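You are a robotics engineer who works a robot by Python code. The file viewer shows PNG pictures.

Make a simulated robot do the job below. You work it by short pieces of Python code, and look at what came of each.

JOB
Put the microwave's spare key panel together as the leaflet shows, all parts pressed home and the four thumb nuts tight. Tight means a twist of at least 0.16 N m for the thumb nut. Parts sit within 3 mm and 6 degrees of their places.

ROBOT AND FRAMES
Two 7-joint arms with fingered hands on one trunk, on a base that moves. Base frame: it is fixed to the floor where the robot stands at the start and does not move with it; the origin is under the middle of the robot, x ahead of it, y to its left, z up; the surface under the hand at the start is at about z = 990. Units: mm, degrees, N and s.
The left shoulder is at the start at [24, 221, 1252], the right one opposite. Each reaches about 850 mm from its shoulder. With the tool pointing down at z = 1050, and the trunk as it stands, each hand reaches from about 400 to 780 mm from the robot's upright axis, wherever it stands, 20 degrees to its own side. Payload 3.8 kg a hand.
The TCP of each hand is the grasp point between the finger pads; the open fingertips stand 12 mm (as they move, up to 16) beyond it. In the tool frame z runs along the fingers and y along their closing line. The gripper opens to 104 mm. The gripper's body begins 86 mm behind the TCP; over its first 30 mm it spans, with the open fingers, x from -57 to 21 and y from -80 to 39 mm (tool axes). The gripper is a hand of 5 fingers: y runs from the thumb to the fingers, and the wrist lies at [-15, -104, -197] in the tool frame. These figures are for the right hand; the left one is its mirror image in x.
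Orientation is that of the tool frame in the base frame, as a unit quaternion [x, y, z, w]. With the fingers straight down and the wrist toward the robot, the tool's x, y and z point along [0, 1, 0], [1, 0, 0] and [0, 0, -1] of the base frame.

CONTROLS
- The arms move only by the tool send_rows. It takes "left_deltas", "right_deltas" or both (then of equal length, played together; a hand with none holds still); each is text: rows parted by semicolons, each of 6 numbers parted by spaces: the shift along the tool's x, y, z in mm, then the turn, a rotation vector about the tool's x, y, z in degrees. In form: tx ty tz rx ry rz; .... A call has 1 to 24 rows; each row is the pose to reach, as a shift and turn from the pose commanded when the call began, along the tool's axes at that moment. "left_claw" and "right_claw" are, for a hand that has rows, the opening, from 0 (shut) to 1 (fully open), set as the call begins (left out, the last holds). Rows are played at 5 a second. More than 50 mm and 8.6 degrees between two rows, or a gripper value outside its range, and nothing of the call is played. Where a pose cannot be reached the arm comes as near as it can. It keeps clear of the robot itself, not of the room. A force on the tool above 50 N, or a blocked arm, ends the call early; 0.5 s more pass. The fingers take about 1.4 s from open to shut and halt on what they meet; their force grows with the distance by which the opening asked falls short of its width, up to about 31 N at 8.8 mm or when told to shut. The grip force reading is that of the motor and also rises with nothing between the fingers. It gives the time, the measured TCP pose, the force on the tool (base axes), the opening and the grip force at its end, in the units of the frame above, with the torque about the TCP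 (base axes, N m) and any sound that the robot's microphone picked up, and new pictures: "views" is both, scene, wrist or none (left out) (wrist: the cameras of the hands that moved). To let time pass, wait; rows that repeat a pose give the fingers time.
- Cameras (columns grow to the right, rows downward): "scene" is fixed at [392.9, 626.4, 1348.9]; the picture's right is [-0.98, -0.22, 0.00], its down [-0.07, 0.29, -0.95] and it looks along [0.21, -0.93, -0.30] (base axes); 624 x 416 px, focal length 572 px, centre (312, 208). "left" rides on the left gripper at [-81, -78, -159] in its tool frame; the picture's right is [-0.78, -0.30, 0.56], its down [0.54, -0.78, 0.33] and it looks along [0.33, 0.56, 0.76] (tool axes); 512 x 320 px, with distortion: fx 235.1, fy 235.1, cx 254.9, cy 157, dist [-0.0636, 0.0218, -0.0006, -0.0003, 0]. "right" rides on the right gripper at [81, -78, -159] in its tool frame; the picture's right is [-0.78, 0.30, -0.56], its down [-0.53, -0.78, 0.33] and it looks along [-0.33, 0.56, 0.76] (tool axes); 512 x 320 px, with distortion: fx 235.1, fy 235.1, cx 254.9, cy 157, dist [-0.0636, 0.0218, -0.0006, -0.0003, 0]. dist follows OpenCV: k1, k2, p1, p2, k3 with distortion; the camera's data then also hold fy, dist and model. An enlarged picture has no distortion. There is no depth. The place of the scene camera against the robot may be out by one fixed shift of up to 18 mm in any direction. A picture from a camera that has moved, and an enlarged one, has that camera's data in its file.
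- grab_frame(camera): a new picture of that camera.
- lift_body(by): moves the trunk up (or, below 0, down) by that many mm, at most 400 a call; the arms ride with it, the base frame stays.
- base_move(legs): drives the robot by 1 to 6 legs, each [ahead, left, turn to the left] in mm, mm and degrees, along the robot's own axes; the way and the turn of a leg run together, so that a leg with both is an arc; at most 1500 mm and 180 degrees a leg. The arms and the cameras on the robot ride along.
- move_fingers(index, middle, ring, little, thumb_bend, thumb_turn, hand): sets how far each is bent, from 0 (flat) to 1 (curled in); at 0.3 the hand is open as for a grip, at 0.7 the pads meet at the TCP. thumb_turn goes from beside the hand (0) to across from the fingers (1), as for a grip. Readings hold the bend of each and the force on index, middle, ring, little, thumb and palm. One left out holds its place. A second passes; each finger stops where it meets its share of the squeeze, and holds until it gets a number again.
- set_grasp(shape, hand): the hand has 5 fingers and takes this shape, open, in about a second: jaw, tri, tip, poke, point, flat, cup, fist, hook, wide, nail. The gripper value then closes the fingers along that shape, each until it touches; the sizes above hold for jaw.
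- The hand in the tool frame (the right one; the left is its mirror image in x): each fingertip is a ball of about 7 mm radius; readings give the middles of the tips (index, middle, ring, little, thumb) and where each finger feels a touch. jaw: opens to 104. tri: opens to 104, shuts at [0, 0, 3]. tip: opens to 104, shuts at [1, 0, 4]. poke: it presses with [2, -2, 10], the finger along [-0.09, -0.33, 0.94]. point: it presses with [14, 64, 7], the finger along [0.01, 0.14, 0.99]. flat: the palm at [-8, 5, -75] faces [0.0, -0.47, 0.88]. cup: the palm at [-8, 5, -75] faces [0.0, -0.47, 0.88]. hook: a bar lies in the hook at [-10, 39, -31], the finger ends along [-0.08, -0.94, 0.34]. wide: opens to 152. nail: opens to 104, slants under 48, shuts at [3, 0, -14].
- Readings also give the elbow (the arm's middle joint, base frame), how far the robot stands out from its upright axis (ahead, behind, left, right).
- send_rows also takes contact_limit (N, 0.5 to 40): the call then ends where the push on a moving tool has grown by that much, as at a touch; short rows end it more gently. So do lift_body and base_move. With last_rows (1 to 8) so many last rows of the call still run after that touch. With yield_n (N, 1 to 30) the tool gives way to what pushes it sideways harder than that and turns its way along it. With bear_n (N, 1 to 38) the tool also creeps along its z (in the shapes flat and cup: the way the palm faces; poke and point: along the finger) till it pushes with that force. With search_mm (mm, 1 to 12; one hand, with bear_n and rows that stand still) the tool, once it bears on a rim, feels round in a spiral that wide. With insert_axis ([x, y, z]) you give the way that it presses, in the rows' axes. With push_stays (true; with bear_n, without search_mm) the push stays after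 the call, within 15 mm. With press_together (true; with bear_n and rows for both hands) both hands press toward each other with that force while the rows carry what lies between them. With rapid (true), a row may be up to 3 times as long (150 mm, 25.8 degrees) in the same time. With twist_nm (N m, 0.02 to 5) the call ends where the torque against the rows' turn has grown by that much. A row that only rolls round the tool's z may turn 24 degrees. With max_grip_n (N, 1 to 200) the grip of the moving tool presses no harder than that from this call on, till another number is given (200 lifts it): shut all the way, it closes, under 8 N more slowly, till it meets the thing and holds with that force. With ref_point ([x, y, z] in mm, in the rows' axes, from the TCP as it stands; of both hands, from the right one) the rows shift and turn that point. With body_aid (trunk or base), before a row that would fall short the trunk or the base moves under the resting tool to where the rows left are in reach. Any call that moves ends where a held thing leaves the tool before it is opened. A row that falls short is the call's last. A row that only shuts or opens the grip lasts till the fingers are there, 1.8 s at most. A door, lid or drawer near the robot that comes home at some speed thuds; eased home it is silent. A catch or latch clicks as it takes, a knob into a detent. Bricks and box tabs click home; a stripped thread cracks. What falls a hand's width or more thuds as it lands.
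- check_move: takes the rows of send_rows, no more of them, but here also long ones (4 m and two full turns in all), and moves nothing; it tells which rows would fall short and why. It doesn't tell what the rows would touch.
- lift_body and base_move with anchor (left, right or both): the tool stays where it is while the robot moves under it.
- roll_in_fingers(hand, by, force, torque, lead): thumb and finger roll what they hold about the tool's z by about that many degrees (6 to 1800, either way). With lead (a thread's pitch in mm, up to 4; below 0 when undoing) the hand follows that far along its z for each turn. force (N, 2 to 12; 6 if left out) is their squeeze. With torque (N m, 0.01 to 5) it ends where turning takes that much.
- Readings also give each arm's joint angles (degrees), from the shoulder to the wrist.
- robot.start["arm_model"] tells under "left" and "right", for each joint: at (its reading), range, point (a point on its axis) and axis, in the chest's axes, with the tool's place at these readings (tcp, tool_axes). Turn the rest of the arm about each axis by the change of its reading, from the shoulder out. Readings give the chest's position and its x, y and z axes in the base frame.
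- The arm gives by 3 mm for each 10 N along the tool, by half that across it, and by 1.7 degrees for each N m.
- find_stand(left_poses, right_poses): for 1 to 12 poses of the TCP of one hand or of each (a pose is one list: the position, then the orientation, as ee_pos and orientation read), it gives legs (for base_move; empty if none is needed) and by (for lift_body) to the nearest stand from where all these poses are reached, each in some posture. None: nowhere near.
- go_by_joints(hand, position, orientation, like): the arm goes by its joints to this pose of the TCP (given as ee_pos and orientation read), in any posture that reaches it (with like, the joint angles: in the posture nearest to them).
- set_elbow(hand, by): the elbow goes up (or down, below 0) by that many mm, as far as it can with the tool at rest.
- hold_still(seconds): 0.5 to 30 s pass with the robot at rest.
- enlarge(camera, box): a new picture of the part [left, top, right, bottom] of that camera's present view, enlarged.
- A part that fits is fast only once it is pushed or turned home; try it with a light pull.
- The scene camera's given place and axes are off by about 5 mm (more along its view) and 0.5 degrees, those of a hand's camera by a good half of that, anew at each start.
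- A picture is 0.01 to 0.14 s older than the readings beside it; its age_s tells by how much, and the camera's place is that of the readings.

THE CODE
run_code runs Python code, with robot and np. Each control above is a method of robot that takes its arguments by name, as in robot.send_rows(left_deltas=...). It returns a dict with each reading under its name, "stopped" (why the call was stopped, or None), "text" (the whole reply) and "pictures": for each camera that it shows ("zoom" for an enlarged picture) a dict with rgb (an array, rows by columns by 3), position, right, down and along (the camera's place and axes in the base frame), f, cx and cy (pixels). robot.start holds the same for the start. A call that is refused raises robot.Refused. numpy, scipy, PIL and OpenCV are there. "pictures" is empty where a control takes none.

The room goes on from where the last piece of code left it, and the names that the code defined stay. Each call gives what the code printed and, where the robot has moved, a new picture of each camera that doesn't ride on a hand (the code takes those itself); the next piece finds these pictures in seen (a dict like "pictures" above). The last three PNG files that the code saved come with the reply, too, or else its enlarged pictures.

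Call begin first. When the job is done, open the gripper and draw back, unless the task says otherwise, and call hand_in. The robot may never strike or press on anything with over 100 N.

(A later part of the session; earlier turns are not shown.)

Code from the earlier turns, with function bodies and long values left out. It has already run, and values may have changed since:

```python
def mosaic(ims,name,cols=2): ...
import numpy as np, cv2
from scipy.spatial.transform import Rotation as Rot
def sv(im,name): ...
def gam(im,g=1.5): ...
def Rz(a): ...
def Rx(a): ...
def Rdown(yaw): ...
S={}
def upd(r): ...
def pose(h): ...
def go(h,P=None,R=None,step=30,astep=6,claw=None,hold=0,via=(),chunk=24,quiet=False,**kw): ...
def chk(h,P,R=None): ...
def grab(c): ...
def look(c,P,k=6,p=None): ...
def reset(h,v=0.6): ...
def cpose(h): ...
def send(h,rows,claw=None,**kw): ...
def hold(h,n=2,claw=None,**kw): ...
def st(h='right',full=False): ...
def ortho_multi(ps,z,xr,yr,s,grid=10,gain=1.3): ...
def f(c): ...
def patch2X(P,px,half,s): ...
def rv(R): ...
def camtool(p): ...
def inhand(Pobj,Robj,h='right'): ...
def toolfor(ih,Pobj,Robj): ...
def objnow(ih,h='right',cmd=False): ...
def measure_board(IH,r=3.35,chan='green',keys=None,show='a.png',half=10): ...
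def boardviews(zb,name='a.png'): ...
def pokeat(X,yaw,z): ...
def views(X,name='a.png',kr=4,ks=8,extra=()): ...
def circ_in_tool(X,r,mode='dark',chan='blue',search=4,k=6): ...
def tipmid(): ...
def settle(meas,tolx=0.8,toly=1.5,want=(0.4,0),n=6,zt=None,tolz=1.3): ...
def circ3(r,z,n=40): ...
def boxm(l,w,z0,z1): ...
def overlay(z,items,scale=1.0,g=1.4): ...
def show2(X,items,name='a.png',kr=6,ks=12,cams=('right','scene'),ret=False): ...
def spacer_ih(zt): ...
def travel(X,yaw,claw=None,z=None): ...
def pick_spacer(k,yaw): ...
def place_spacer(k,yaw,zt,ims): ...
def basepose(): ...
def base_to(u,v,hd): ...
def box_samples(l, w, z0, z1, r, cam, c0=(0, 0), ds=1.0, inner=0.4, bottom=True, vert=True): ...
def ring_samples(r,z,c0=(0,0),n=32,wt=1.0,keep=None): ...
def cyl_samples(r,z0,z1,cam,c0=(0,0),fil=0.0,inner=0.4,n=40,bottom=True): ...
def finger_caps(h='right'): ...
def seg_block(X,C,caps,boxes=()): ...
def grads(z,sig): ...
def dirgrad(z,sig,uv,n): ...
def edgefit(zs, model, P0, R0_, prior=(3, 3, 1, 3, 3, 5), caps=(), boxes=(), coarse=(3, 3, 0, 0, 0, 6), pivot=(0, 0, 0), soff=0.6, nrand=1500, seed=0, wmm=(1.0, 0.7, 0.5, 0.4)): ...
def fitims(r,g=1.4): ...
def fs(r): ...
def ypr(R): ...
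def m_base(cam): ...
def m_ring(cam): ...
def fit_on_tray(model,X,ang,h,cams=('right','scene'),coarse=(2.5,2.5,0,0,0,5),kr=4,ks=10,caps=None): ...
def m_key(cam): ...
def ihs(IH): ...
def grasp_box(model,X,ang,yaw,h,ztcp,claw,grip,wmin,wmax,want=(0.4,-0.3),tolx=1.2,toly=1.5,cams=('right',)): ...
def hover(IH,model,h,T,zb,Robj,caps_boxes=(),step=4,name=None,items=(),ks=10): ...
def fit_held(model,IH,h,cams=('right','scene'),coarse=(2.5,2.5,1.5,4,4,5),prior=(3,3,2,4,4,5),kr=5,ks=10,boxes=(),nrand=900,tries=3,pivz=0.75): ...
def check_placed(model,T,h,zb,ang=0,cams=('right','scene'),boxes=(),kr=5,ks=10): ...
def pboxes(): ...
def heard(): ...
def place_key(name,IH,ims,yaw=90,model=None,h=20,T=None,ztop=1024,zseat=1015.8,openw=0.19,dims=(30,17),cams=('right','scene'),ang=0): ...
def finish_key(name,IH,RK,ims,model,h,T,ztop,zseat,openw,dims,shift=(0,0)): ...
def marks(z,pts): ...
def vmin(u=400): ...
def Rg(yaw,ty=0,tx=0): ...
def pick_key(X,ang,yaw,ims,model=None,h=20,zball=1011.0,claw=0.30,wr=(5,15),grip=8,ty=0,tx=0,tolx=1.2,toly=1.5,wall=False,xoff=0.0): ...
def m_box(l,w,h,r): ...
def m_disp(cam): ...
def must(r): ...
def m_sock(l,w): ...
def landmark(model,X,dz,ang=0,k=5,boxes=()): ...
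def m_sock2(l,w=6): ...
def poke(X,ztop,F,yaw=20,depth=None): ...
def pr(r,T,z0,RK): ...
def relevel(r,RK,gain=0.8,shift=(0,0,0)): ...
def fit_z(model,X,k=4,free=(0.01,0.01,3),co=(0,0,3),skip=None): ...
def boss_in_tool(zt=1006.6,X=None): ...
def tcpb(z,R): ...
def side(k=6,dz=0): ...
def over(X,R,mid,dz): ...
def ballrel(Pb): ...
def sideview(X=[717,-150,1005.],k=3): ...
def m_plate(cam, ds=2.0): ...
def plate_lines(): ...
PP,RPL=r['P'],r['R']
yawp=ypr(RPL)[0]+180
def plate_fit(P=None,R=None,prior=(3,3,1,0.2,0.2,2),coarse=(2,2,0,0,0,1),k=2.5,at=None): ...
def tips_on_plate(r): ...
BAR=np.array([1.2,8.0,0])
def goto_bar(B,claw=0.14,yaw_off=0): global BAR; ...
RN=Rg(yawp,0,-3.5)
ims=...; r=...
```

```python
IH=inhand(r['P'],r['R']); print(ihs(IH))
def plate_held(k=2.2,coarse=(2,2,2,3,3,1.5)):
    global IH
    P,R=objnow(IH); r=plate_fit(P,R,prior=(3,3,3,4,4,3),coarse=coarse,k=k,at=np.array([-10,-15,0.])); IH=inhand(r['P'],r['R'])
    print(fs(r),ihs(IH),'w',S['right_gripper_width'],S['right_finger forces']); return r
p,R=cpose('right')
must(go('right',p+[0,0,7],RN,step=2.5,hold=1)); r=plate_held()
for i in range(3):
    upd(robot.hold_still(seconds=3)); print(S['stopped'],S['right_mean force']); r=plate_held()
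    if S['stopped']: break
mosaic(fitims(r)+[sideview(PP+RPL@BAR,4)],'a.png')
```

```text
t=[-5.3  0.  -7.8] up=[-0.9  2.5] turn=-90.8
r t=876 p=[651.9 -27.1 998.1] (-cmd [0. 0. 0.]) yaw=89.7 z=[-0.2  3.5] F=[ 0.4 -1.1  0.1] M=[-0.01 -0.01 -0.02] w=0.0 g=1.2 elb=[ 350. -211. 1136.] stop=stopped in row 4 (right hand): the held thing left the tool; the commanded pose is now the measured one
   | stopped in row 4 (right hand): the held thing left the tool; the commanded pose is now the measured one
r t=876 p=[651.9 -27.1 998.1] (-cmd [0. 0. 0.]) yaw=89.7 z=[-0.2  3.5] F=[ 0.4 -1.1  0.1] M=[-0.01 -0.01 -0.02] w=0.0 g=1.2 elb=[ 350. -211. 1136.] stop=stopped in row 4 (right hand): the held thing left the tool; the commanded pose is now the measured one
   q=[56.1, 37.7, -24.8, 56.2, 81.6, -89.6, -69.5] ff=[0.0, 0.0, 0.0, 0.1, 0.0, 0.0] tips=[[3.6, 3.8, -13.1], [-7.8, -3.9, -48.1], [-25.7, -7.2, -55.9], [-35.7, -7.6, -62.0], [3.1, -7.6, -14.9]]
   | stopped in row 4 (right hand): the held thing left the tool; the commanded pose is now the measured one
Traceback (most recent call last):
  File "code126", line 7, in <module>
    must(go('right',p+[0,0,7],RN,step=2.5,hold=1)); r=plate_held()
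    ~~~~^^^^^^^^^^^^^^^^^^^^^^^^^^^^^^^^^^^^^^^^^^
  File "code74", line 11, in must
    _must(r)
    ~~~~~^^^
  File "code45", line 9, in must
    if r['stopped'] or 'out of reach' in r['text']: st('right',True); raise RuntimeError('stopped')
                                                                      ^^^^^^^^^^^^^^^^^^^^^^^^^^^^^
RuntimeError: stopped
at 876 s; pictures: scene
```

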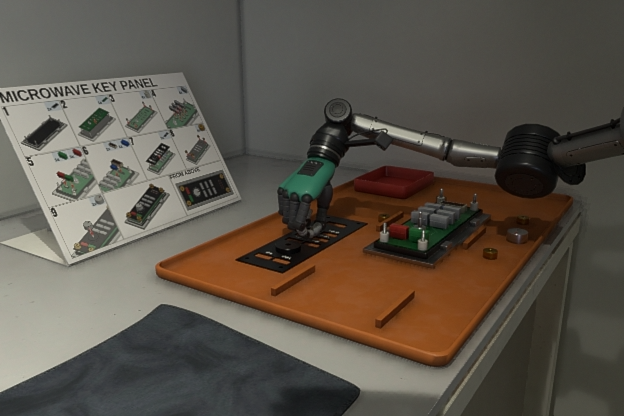

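```python
reset('right'); p,R=cpose('right')
go('right',p+[0,0,30],RN,step=10,hold=0,quiet=True); hold('right',2,claw=0.48)
PVs=[]
for X,yw in [((640,60,1150),85),((500,120,1150),85),((560,-60,1150),60)]:
    go('right',X,Rdown(yw),step=30,hold=2,quiet=True); PVs.append(grab('right'))
zs=grab('scene')
a=gam(ortho_multi(PVs[::-1],1000,(330,800),(-200,300),2,grid=20),1.3)
b=gam(ortho_multi([zs],1006.4,(330,800),(-200,300),2,grid=20),1.4)
sv(a,'a.png'); sv(b,'b.png')
```

```text
at 884 s; pictures: scene, a.png, b.png
```

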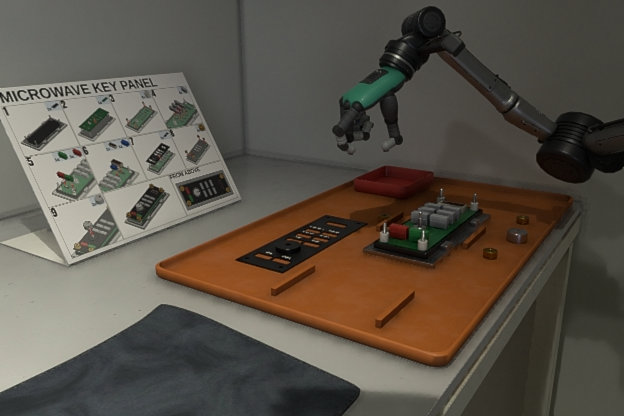

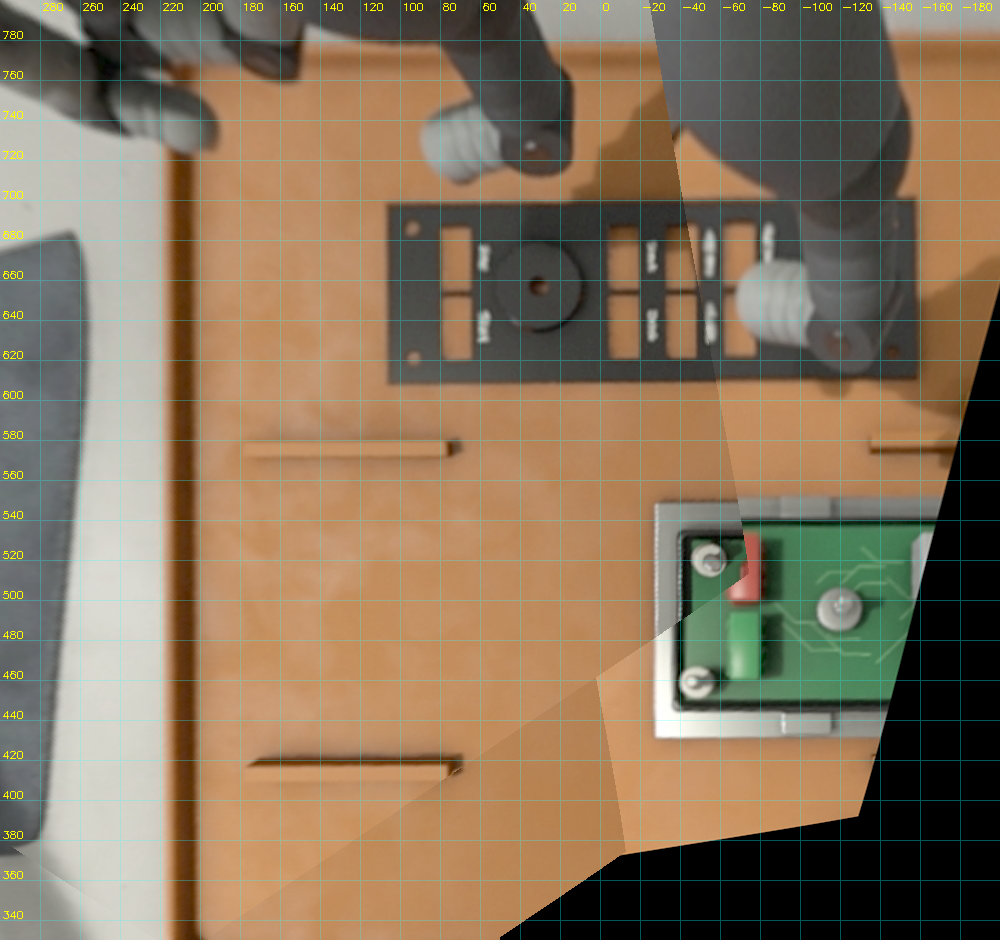

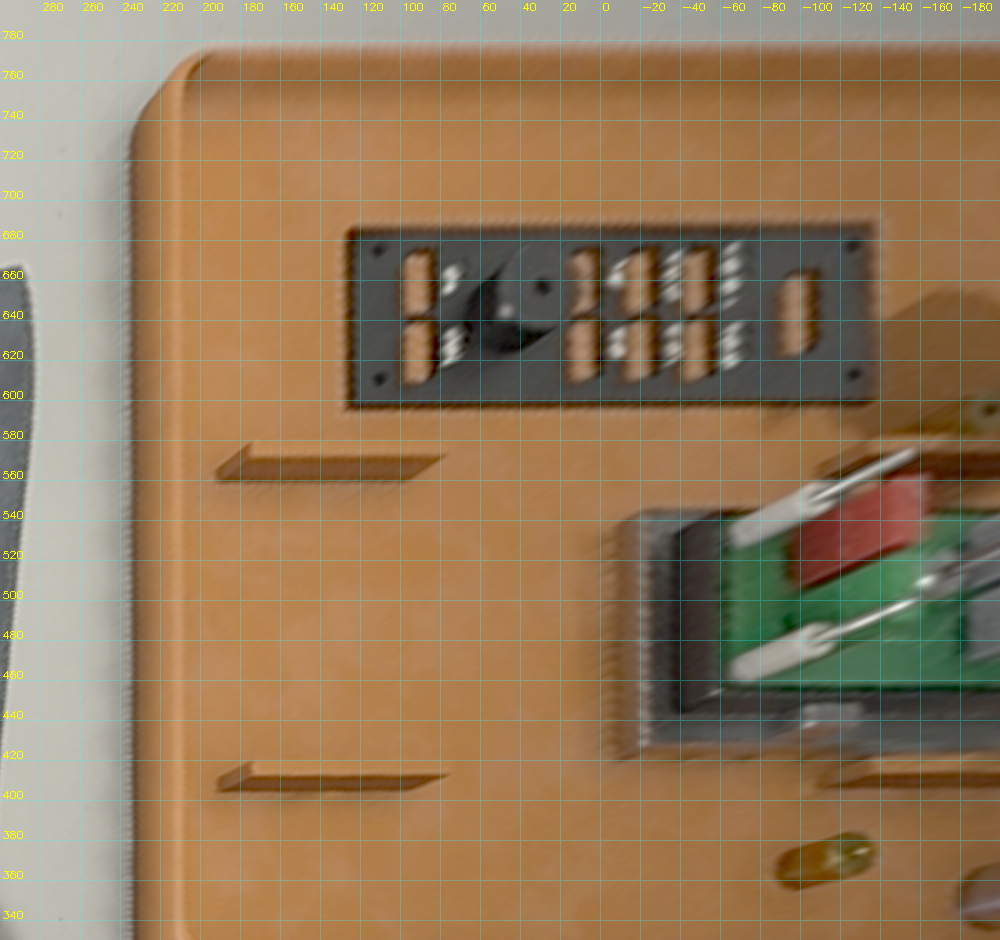

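```python
for X in [(657,31,993),(657,120,993),(657,240,1010),(657,190,1008),(657,190,1090)]: print(X,chk('right',X,Rdown(0))[:60])
go('right',[650,0,1070],Rdown(0),step=30,hold=2,quiet=True)
PP=np.array([657,-26.5,997.4]); RPL=Rz(-90)
r=plate_fit(k=1.8,coarse=(4,4,0,0,0,2),at=np.array([-30,0,0.])); print(fs(r)); PP,RPL=r['P'],r['R']; PP[2]=997.4; RPL=Rz(ypr(RPL)[0])
ims=fitims(r)
BO=np.array([-55.7,0,0]); RN=Rdown(ypr(RPL)[0]+90)
hold('right',3,claw=0.48,max_grip_n=6); tips=np.array(S['right_fingertips']); m=(tips[0]+tips[4])/2; print(tips[0],tips[4])
go('right',over(PP+RPL@BO,RN,m,30),RN,step=15,hold=0,quiet=True)
go('right',over(PP+RPL@BO,RN,m,17),RN,step=4,hold=1,quiet=True)
for i in range(3):
    r=plate_fit(at=BO); S['right_touch']=[None]*5; o=tips_on_plate(r); e=RPL@((o[0]+o[1])/2-BO)
    if abs(e[0])<1.2 and abs(e[1])<1.0: break
    p,R=cpose('right'); go('right',p+[-0.5*e[0],-0.5*e[1],0],None,via=[(p+[-0.5*e[0],-0.5*e[1],1.5],None)],step=2,hold=1,quiet=True)
p,R=cpose('right'); go('right',p+[0,0,-12],None,step=0.8,contact_limit=3)
r=plate_fit(at=BO); print(fs(r)); o=tips_on_plate(r)
ims+=fitims(r)+[sideview(PP+RPL@BO,8)]; mosaic(ims,'a.png')
```

```text
(657, 31, 993) every row is in reach
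right fingertips at the last pose, as 
(657, 120, 993) every row is in reach
right fingertips at the last pose, as 
(657, 240, 1010) every row is in reach
right fingertips at the last pose, as 
(657, 190, 1008) every row is in reach
right fingertips at the last pose, as 
(657, 190, 1090) every row is in reach
right fingertips at the last pose, as 
P=[657.4  -27.2  996.78] rot=[-89.5   0.   -0.2] inl=0.97 n=691 rms=0.08 off=[0. 0. 0.]
[  0.4  32.4 -13. ] [  0.9 -33.3 -13.3]
idx [-55.1  34.6  17.7] th [-55.5 -31.1  17.9] touch [None, None, None, None, None] [0.1, 0.0, 0.1, 0.0, 0.0, 0.0]
idx [-55.   33.1  16.7] th [-55.5 -32.6  17. ] touch [None, None, None, None, None] [0.0, 0.1, 0.0, 0.0, 0.0, 0.0]
r t=895 p=[657.9  29.6 993.9] (-cmd [1.  1.2 0.6]) yaw=0.6 z=[0. 0.] F=[-0.2  0.3  3.7] M=[ 0.01 -0.02  0.04] w=50.2 g=0.1 elb=[ 326. -206. 1098.] stop=stopped in row 15 (right hand): the force on the tool changed by as much as was asked; the commanded pose now lies on the row's line, as far along as the tool got
   | stopped in row 15 (right hand): the force on the tool changed by as much as was asked; the commanded pose now lies on the row's line, as far along as the tool got
P=[656.8  -25.83 996.7 ] rot=[-89.6  -0.   -0. ] inl=0.85 n=265 rms=0.10 off=[0. 0. 0.]
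idx [-55.9  33.9  10.2] th [-56.3 -30.2  10.1] touch [array([-59.8,  30.9,   1.3]), None, None, None, array([-51.4, -26.7,   0.8])] [1.4, 0.0, 0.0, 0.0, 1.7, 0.0]
at 895 s; pictures: scene, a.png
```

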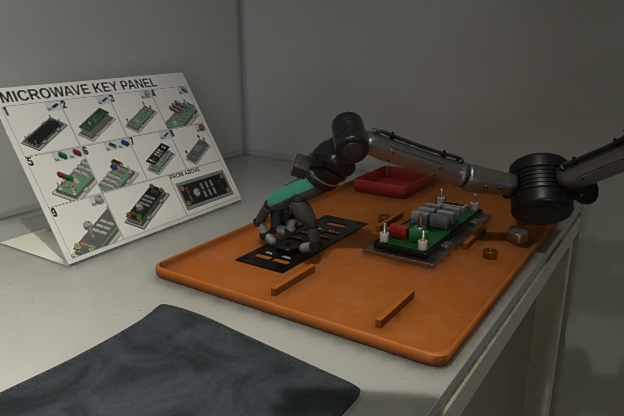

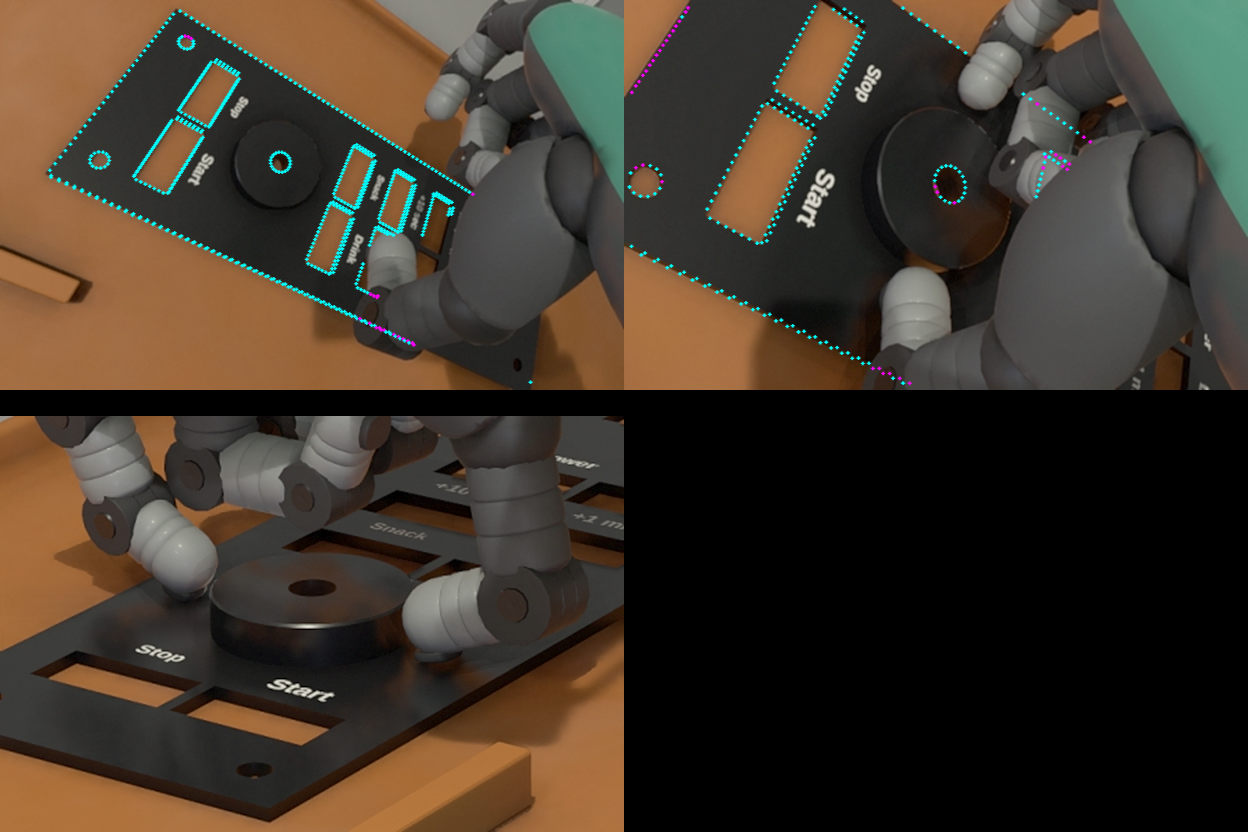

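```python
S['right_touch']=[None]*5
hold('right',6,claw=0.0,max_grip_n=6,bear_n=2); st('right',True)
reset('right'); p,R=cpose('right')
assert 34<S['right_gripper_width']<42
must(go('right',[p[0],114,p[2]],RN,step=5,hold=1,contact_limit=6))
r=plate_fit(PP+[0,114-p[1],0],at=BO,coarse=(3,3,0,0,0,3)); print(fs(r)); o=tips_on_plate(r); PP,RPL=r['P'],r['R']; IH=inhand(r['P'],r['R'])
ims=fitims(r)+[sideview(PP+RPL@BO,4)]; mosaic(ims,'a.png')
```

```text
r t=896 p=[656.7  29.1 991.1] (-cmd [-0.2  0.7  1. ]) yaw=0.6 z=[0.1 0.2] F=[-1.5 -0.7  3.4] M=[0.01 0.   0.  ] w=36.9 g=6.1 elb=[ 324. -205. 1092.] stop=None
   q=[45.9, 35.1, -33.2, 89.4, 24.2, -83.4, 44.0] ff=[6.6, 0.0, 0.0, 0.0, 6.4, 0.1] tips=[[1.5, 24.9, -13.4], [-9.7, -3.5, -55.3], [-24.8, -7.7, -63.6], [-36.5, -7.1, -67.9], [1.3, -27.7, -14.6]]
r t=901 p=[657.2 112.6 990.3] (-cmd [0. 0. 0.]) yaw=0.5 z=[-0.3 -0.4] F=[ 0.7 -0.6  0. ] M=[-0.03 -0.03 -0.02] w=24.6 g=3.5 elb=[ 344. -137. 1100.] stop=stopped in row 18 (right hand): the held thing left the tool; the commanded pose is now the measured one
   | stopped in row 18 (right hand): the held thing left the tool; the commanded pose is now the measured one
r t=901 p=[657.2 112.6 990.3] (-cmd [0. 0. 0.]) yaw=0.5 z=[-0.3 -0.4] F=[ 0.7 -0.6  0. ] M=[-0.03 -0.03 -0.02] w=24.6 g=3.5 elb=[ 344. -137. 1100.] stop=stopped in row 18 (right hand): the held thing left the tool; the commanded pose is now the measured one
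   q=[52.8, 22.8, -39.0, 79.9, 17.5, -85.3, 47.4] ff=[0.0, 0.0, 0.0, 0.0, 0.2, 0.1] tips=[[3.7, 17.5, -15.4], [-8.8, -3.0, -54.8], [-24.5, -6.7, -61.3], [-37.2, -7.8, -67.3], [1.7, -20.0, -15.3]]
   | stopped in row 18 (right hand): the held thing left the tool; the commanded pose is now the measured one
Traceback (most recent call last):
  File "code129", line 5, in <module>
    must(go('right',[p[0],114,p[2]],RN,step=5,hold=1,contact_limit=6))
    ~~~~^^^^^^^^^^^^^^^^^^^^^^^^^^^^^^^^^^^^^^^^^^^^^^^^^^^^^^^^^^^^^^
  File "code74", line 11, in must
    _must(r)
    ~~~~~^^^
  File "code45", line 9, in must
    if r['stopped'] or 'out of reach' in r['text']: st('right',True); raise RuntimeError('stopped')
                                                                      ^^^^^^^^^^^^^^^^^^^^^^^^^^^^^
RuntimeError: stopped
at 901 s; pictures: scene
```

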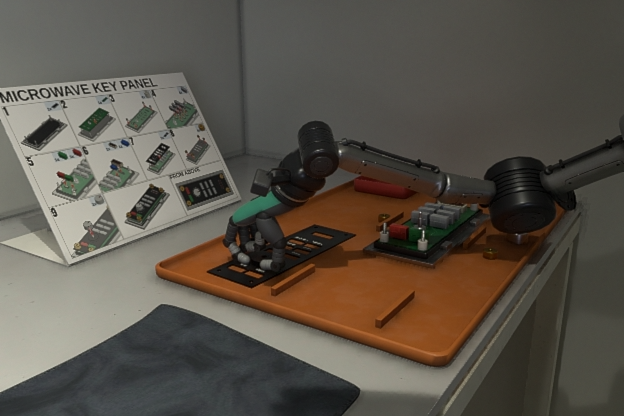

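```python
hold('right',2,claw=0.5)
p,R=cpose('right'); go('right',p+[0,0,50],RN,step=10,hold=1)
r=plate_fit(np.array([657,45,997.4]),Rz(-90),at=BO,coarse=(4,12,0,0,0,4),k=1.8,prior=(6,12,1,0.2,0.2,4)); print(fs(r))
ims=fitims(r)+[sideview([657,100,1000],3)]; mosaic(ims,'a.png')
```

```text
r t=904 p=[ 655.1  113.7 1040.7] (-cmd [-1.   0.5  0.2]) yaw=0.6 z=[ 0.3 -0.2] F=[ 0.7  0.2 -0.1] M=[-0.02 -0.01  0.  ] w=53.0 g=0.0 elb=[ 352. -132. 1114.] stop=None
P=[653.99  38.36 997.31] rot=[-93.4  -0.   -0.1] inl=0.92 n=433 rms=0.08 off=[0. 0. 0.]
at 904 s; pictures: scene, a.png
```

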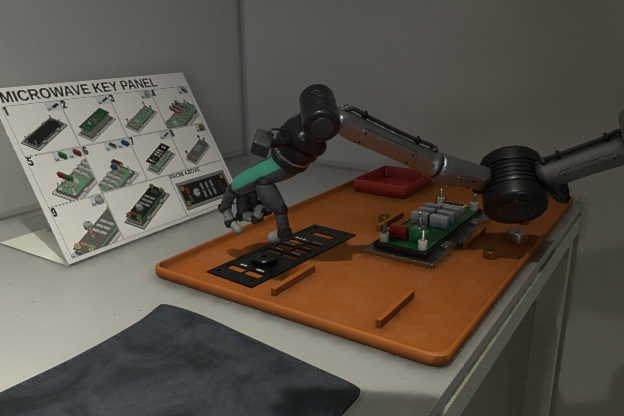

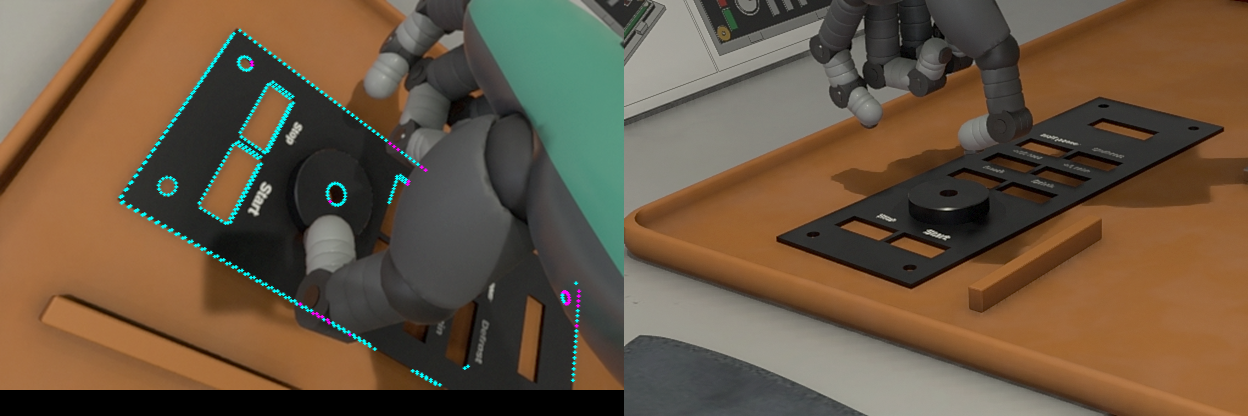

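```python
PP,RPL=r['P'].copy(),Rz(ypr(r['R'])[0]); PP[2]=997.4
RN=Rg(-2,25,0)
hold('right',3,claw=0.48,max_grip_n=6); tips=np.array(S['right_fingertips']); m=(tips[0]+tips[4])/2
print(chk('right',over(np.array([657,240,1015]),Rx(5)@RN,m,9),Rx(5)@RN)[:80])
def descend_on(BO,RN,m,h0=17,tolx=1.2,toly=1.0):
    go('right',over(PP+RPL@BO,RN,m,h0+13),RN,step=15,hold=0,quiet=True)
    go('right',over(PP+RPL@BO,RN,m,h0),RN,step=4,hold=1,quiet=True)
    for i in range(3):
        r=plate_fit(at=BO); S['right_touch']=[None]*5; o=tips_on_plate(r); e=RPL@((o[0]+o[1])/2-BO)
        if abs(e[0])<tolx and abs(e[1])<toly: break
        p,R=cpose('right'); go('right',p+[-0.5*e[0],-0.5*e[1],0],None,via=[(p+[-0.5*e[0],-0.5*e[1],1.5],None)],step=2,hold=1,quiet=True)
    p,R=cpose('right'); go('right',p+[0,0,-13],None,step=0.8,contact_limit=3)
    r=plate_fit(at=BO); print(fs(r)); o=tips_on_plate(r); return r,o
r,o=descend_on(BO,RN,m)
ims=fitims(r)+[sideview(PP+RPL@BO,4)]
S['right_touch']=[None]*5
p1,R1=pose('right'); ax=(R1.T@np.array([0,0,-1.])).tolist()
hold('right',6,claw=0.0,max_grip_n=6,bear_n=3,insert_axis=ax); st('right',True)
r=plate_fit(at=BO); print(fs(r)); o=tips_on_plate(r)
ims+=fitims(r); mosaic(ims,'a.png')
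```

```text
every row is in reach
right fingertips at the last pose, as now bent (base frame
idx [-58.9  35.5  15.3] th [-56.1 -29.9  15. ] touch [None, None, None, None, None] [0.1, 0.0, 0.0, 0.0, 0.0, 0.1]
idx [-58.3  36.   17.3] th [-55.5 -29.4  16.9] touch [None, None, None, None, None] [0.0, 0.0, 0.1, 0.0, 0.0, 0.1]
idx [-59.5  32.3  15.1] th [-56.6 -33.1  14.8] touch [None, None, None, None, None] [0.1, 0.0, 0.0, 0.0, 0.0, 0.0]
r t=914 p=[656.5  86.2 995.5] (-cmd [1.2 1.  0.3]) yaw=-2.0 z=[ -0.9 -24. ] F=[-1.   0.1  1.4] M=[ 0.02 -0.02 -0.03] w=49.9 g=0.0 elb=[ 357. -100. 1128.] stop=stopped in row 14 (right hand): the force on the tool changed by as much as was asked; the commanded pose now lies on the row's line, as far along as the tool got
   | stopped in row 14 (right hand): the force on the tool changed by as much as was asked; the commanded pose now lies on the row's line, as far along as the tool got
P=[652.16  36.18 997.06] rot=[-93.7  -0.   -0.1] inl=0.91 n=311 rms=0.10 off=[0. 0. 0.]
idx [-56.4  33.5   9.1] th [-56.  -32.8   9.2] touch [array([-56.8,  30. ,   0.7]), None, None, None, None] [1.9, 0.0, 0.0, 0.0, 0.1, 0.0]
r t=916 p=[654.5  85.5 994.3] (-cmd [-0.8  0.2  0.9]) yaw=-2.0 z=[ -0.9 -24. ] F=[-1.1 -0.1  3. ] M=[ 0.04 -0.04 -0.01] w=37.6 g=6.1 elb=[ 358.  -98. 1123.] stop=None
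   q=[61.1, 17.2, -50.4, 69.2, 6.8, -97.5, 41.8] ff=[6.3, 0.0, 0.1, 0.1, 5.9, 0.0] tips=[[1.7, 25.6, -13.9], [-9.0, -2.4, -58.7], [-25.2, -5.7, -64.8], [-37.5, -5.1, -69.5], [1.4, -27.5, -14.6]]
P=[652.    35.66 997.69] rot=[-93.5  -0.2  -0.1] inl=0.70 n=301 rms=0.10 off=[0. 0. 0.]
idx [-57.9  24.9   8.7] th [-56.5 -28.2   9.4] touch [array([-58.1,  19.9,   6.7]), None, None, None, array([-57.4, -21.4,   9.4])] [6.3, 0.0, 0.1, 0.1, 5.9, 0.0]
at 916 s; pictures: scene, a.png
```

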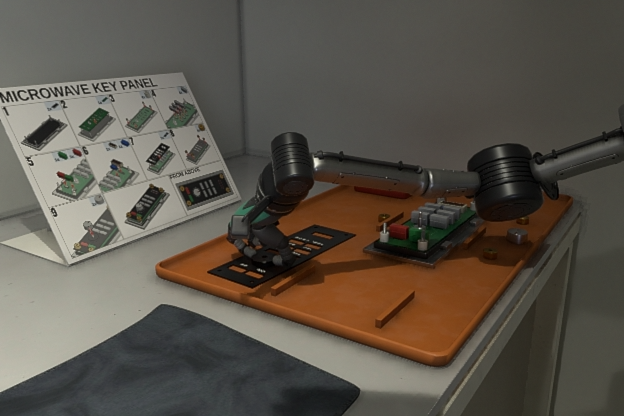

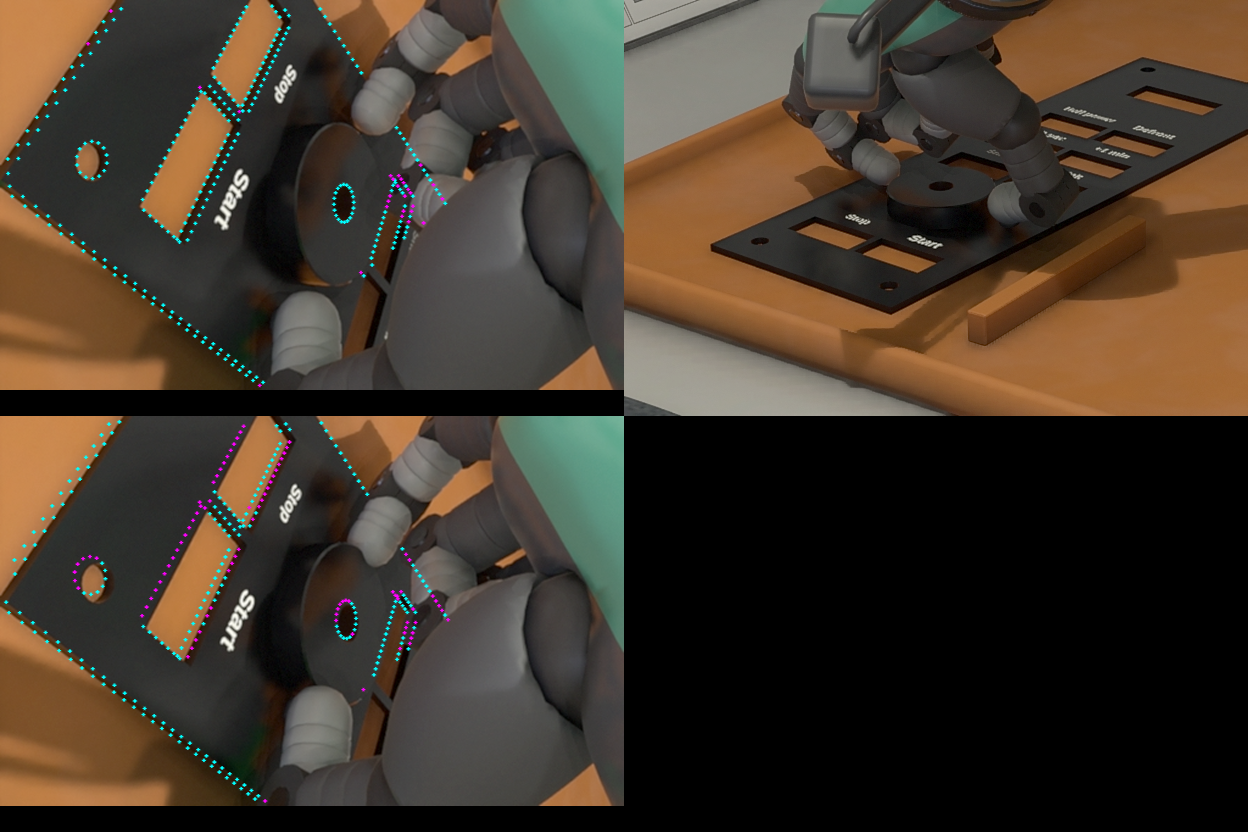

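```python
p,R=pose('right'); reset('right'); p,R=cpose('right')
tips=np.array(S['right_fingertips']); m2=(tips[0]+tips[4])/2; Pm=p+R@m2
def wb(h,dv):
    th=np.degrees(np.arcsin(h/189)); Rr=Rx(th)@R; return (Pm+[0,dv,h]-Rr@m2,Rr)
rows=[wb(2.5,0),wb(6,1),wb(10,3),wb(13,8),wb(14,22),wb(14.5,42),wb(15,64),wb(15,70)]
send('right',rows); st('right',True)
mosaic([sideview([657,170,1000],3)],'a.png')
```

```text
r t=918 p=[ 656.2  155.9 1005.7] (-cmd [ 0.8 -0.3 -1.5]) yaw=-1.9 z=[ -0.9 -20.2] F=[ 0.3  0.4 -1. ] M=[0.02 0.02 0.  ] w=37.1 g=3.2 elb=[ 352.  -43. 1150.] stop=None
   q=[66.3, 6.4, -49.9, 56.9, 5.9, -94.6, 44.4] ff=[2.6, 0.0, 0.0, 0.1, 2.5, 0.0] tips=[[0.9, 25.2, -12.6], [-9.2, -3.0, -56.1], [-25.1, -4.3, -62.9], [-35.8, -5.5, -68.8], [1.9, -26.4, -15.2]]
at 918 s; pictures: scene, a.png
```

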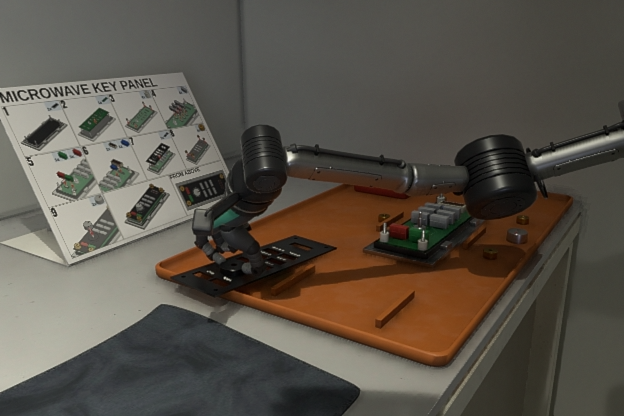

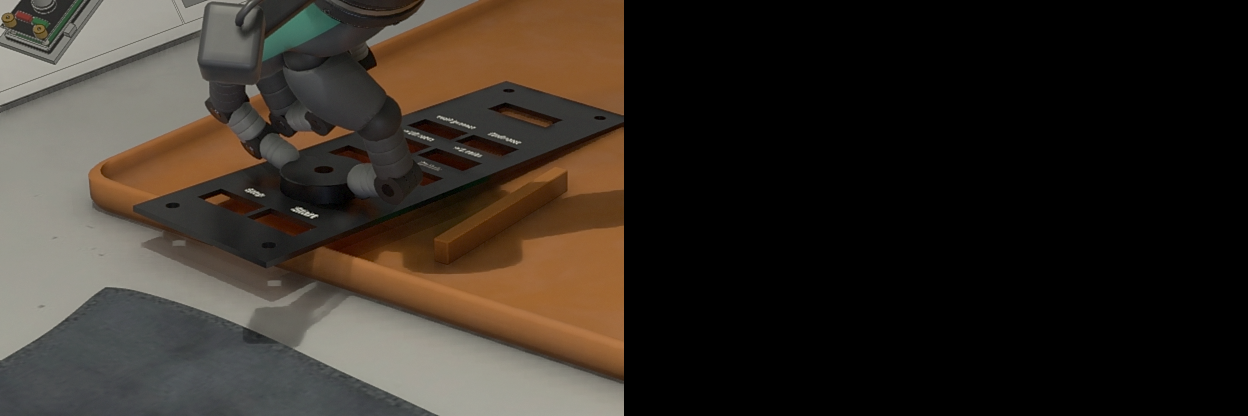

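```python
rows=[wb(16,80),wb(17,100),wb(17.5,120),wb(17.5,136),wb(17,141),wb(15.5,141),wb(14,141),wb(13.5,141)]
send('right',rows); st('right',True)
ims=[sideview([657,200,1000],3)]
hold('right',3,claw=0.5)
p,R_=cpose('right'); go('right',p+[0,0,40],None,step=8,hold=1)
ims+=[sideview([657,200,1000],3)]
go('right',[655,185,1075],Rdown(0),step=20,hold=2,quiet=True)
P0=np.array([655,177,994.4+3+9.6]); R0p=Rx(4.1)@Rz(-92)
r=plate_fit(P0,R0p,at=np.array([-30,0,0.]),coarse=(5,6,1,1,1,3),k=1.8,prior=(6,12,2,2,2,4)); print(fs(r))
mosaic(ims+fitims(r),'a.png')
```

```text
r t=920 p=[ 655.4  228.1 1008. ] (-cmd [0.8 0.7 0.7]) yaw=-2.0 z=[ -0.9 -20.2] F=[-0.2  1.   3.5] M=[-0.02 -0.02 -0.03] w=35.9 g=6.1 elb=[ 331.   42. 1211.] stop=None
   q=[79.9, -10.0, -63.7, 25.6, 18.2, -83.3, 49.5] ff=[6.3, 0.1, 0.0, 0.0, 5.8, 0.0] tips=[[1.6, 25.4, -14.0], [-9.1, -2.8, -58.8], [-24.4, -4.2, -65.2], [-37.3, -5.1, -69.8], [1.5, -25.7, -14.6]]
r t=924 p=[ 654.3  226.1 1045.6] (-cmd [-0.2 -1.  -1.2]) yaw=-2.1 z=[ -1.  -20.1] F=[-0.5 -0.4 -0.1] M=[-0.01 -0.01  0.  ] w=51.5 g=0.0 elb=[ 337.   35. 1233.] stop=None
P=[ 652.5   174.48 1007.41] rot=[-96.7   4.5  -0.5] inl=0.91 n=738 rms=0.09 off=[0. 0. 0.]
at 925 s; pictures: scene, a.png
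```

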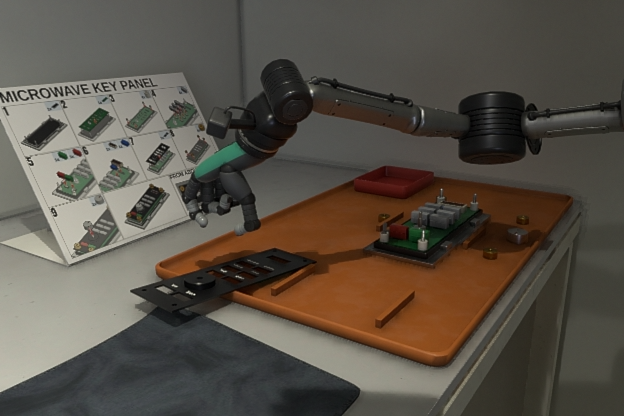

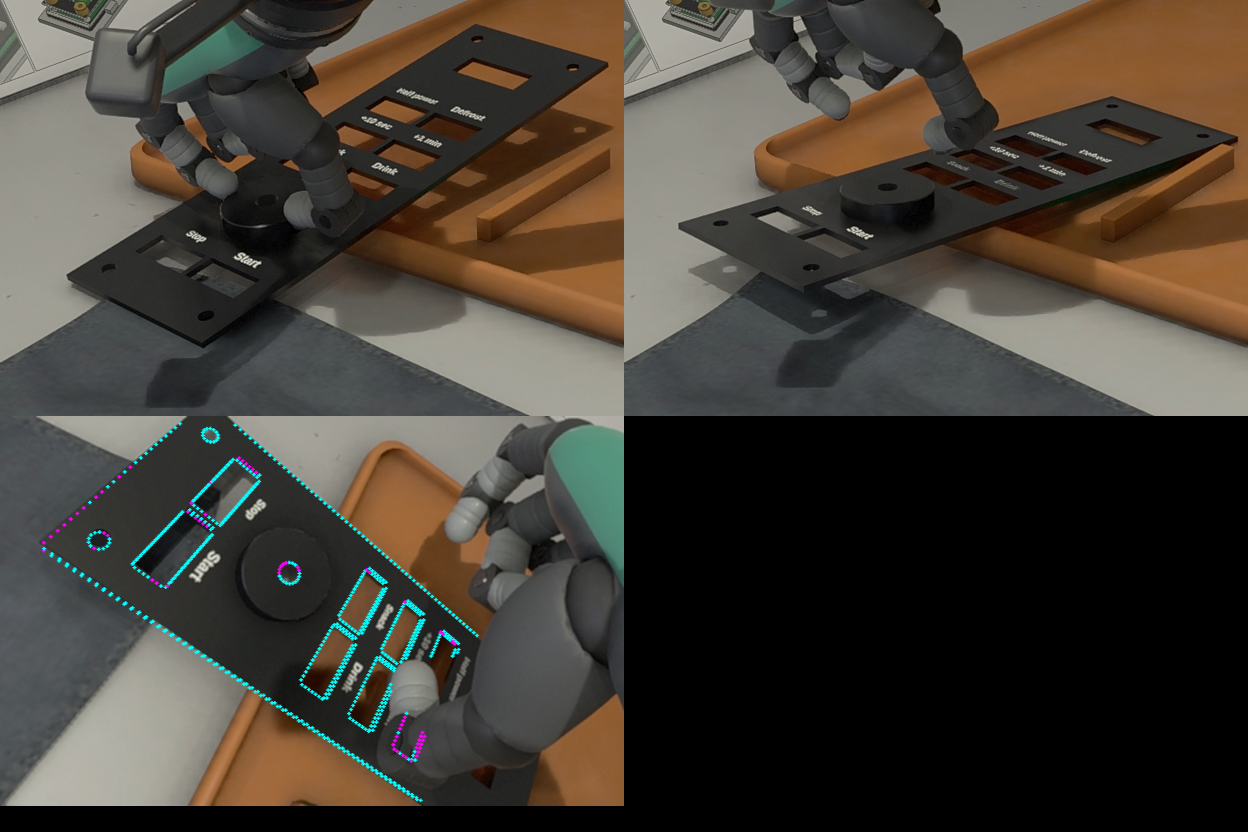

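```python
PP,RPL=r['P'].copy(),r['R'].copy()
upd(robot.set_grasp(shape='tri',hand='right')); reset('right')
ims=[]
for c in [0.86,1.0]:
    hold('right',5,claw=c,max_grip_n=6); print(c,S['right_gripper_width'],S['right_fingertips'],S['right_bend'])
    p1,R1=pose('right'); grab('scene'); ims.append(gam(look('scene',p1+[0,0,15],4)['rgb'],1.5))
r=plate_fit(at=np.array([-30,0,0.]),coarse=(2,2,1,1,1,1),k=1.8,prior=(6,12,2,2,2,4)); print(fs(r))
mosaic(ims+fitims(r),'a.png')
```

```text
0.86 89.7 [[8.0, 51.4, 4.1], [-8.5, 51.9, 3.5], [-24.8, -6.5, -54.7], [-35.5, -8.4, -62.3], [-0.3, -52.9, 2.6]] [0.36, 0.36, 0.95, 0.96, 0.35, 0.98]
1.0 97.0 [[9.1, 58.6, 2.5], [-9.0, 59.5, 3.4], [-24.8, -6.5, -54.7], [-35.5, -8.4, -62.3], [-0.3, -59.3, 2.2]] [0.3, 0.3, 0.95, 0.96, 0.34, 0.97]
P=[ 651.99  173.56 1008.01] rot=[-97.5   4.5  -1.4] inl=0.92 n=738 rms=0.09 off=[0. 0. 0.]
at 935 s; pictures: scene, a.png
```

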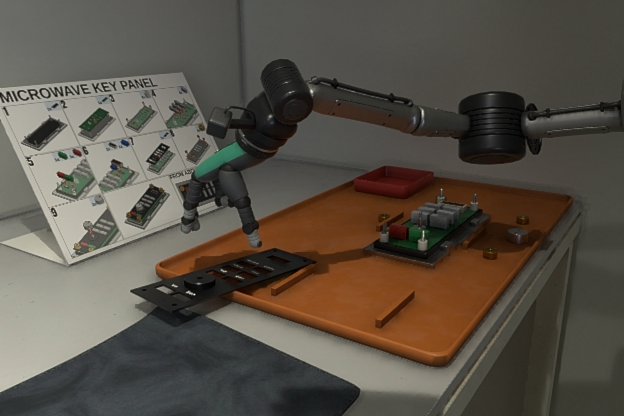

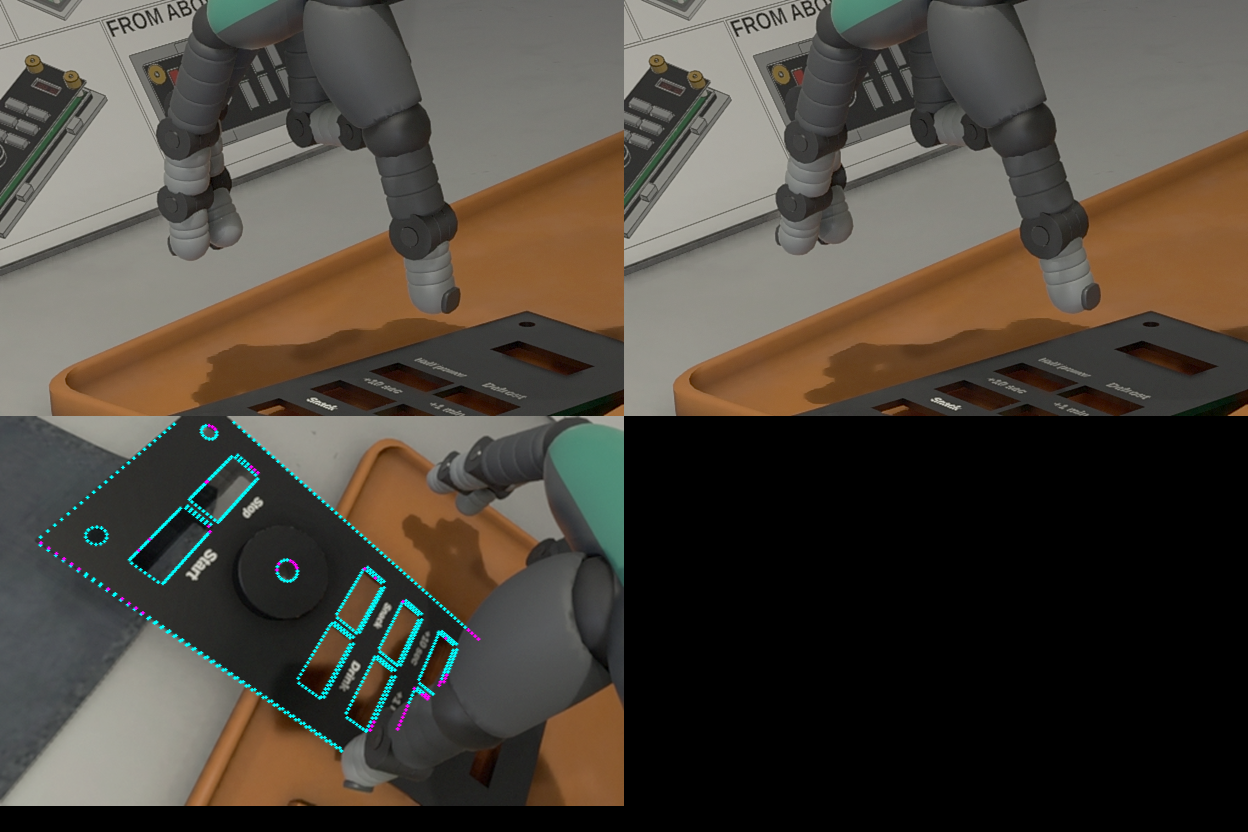

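```python
PP,RPL=r['P'].copy(),r['R'].copy()
ya,pi_,ro=ypr(RPL); RPL=Rot.from_euler('ZYX',[ya,4.5,-0.6],degrees=True).as_matrix()
# tool: x -> -plate x, y -> plate y, z -> -plate z
A_TP=np.diag([-1.,1,-1]); RE=RPL@A_TP
tips=np.array(S['right_fingertips']); m=((tips[0]+tips[1])/2+tips[4])/2; print(m)
GE=np.array([-8.,0,0])
def tips3(r):
    p1,R1=pose('right'); tips=np.array(S['right_fingertips']); o=[r['R'].T@(p1+R1@tips[i]-r['P']) for i in (0,1,4)]
    tc=[None if t is None else (r['R'].T@(p1+R1@np.array(t)-r['P'])).round(1).tolist() for t in S['right_touch']]
    print('idx',o[0].round(1),'mid',o[1].round(1),'th',o[2].round(1),'touch',tc,S['right_finger forces']); return o
S['right_touch']=[None]*5
go('right',over(PP+RPL@GE,RE,m,35),RE,step=15,hold=0,quiet=True)
go('right',over(PP+RPL@GE,RE,m,14),RE,step=6,hold=1)
kw=dict(at=np.array([-40,0,0.]),coarse=(2,2,1,1,1,1),k=1.8,prior=(6,6,2,1,1,4))
r=plate_fit(**kw); print(fs(r)); o=tips3(r); ims=fitims(r)
e=RPL@(((o[0]+o[1])/2+o[2])/2-GE)
p,R=cpose('right'); go('right',p+[-0.7*e[0],-0.7*e[1],-8],None,step=3,hold=0,contact_limit=3,quiet=True)
p,R=cpose('right'); go('right',p+[0,0,-15],None,step=1.0,contact_limit=2.5)
r=plate_fit(**kw); print(fs(r)); o=tips3(r)
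mosaic(ims+fitims(r)+[sideview(PP+RPL@GE,4)],'a.png')
```

```text
[-0.13 -0.12  2.58]
r t=939 p=[ 653.9  181.7 1025. ] (-cmd [ 0.6  0.2 -0.2]) yaw=-7.8 z=[0.1 4.5] F=[0.6 0.3 0.3] M=[-0.    0.03  0.04] w=97.0 g=0.0 elb=[ 377. -110. 1179.] stop=None
P=[ 652.61  172.39 1007.16] rot=[-97.3   4.2  -1.4] inl=0.90 n=626 rms=0.10 off=[0. 0. 0.]
idx [-19.2  58.4  15.6] mid [-1.1 59.1 14.6] th [-10.9 -59.6  14. ] touch [None, None, None, None, None] [0.0, 0.1, 0.0, 0.0, 0.1, 0.2]
r t=944 p=[ 652.5  180.7 1007.3] (-cmd [-0.8  0.4  0. ]) yaw=-7.8 z=[0.2 4.5] F=[0.1 0.  1.8] M=[-0.02 -0.07  0.  ] w=96.9 g=0.0 elb=[ 374. -115. 1170.] stop=stopped in row 13 (right hand): the force on the tool changed by as much as was asked; the commanded pose now lies on the row's line, as far along as the tool got
   | stopped in row 13 (right hand): the force on the tool changed by as much as was asked; the commanded pose now lies on the row's line, as far along as the tool got
P=[ 652.88  174.42 1006.38] rot=[-97.3   4.4  -1. ] inl=0.87 n=568 rms=0.09 off=[0. 0. 0.]
idx [-14.8  57.6  -1.4] mid [ 3.3 58.3 -2.3] th [ -6.5 -60.4  -2.5] touch [None, [6.7, 61.5, -9.0], None, None, None] [0.0, 1.6, 0.0, 0.0, 0.0, 0.0]
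at 945 s; pictures: scene, a.png
```

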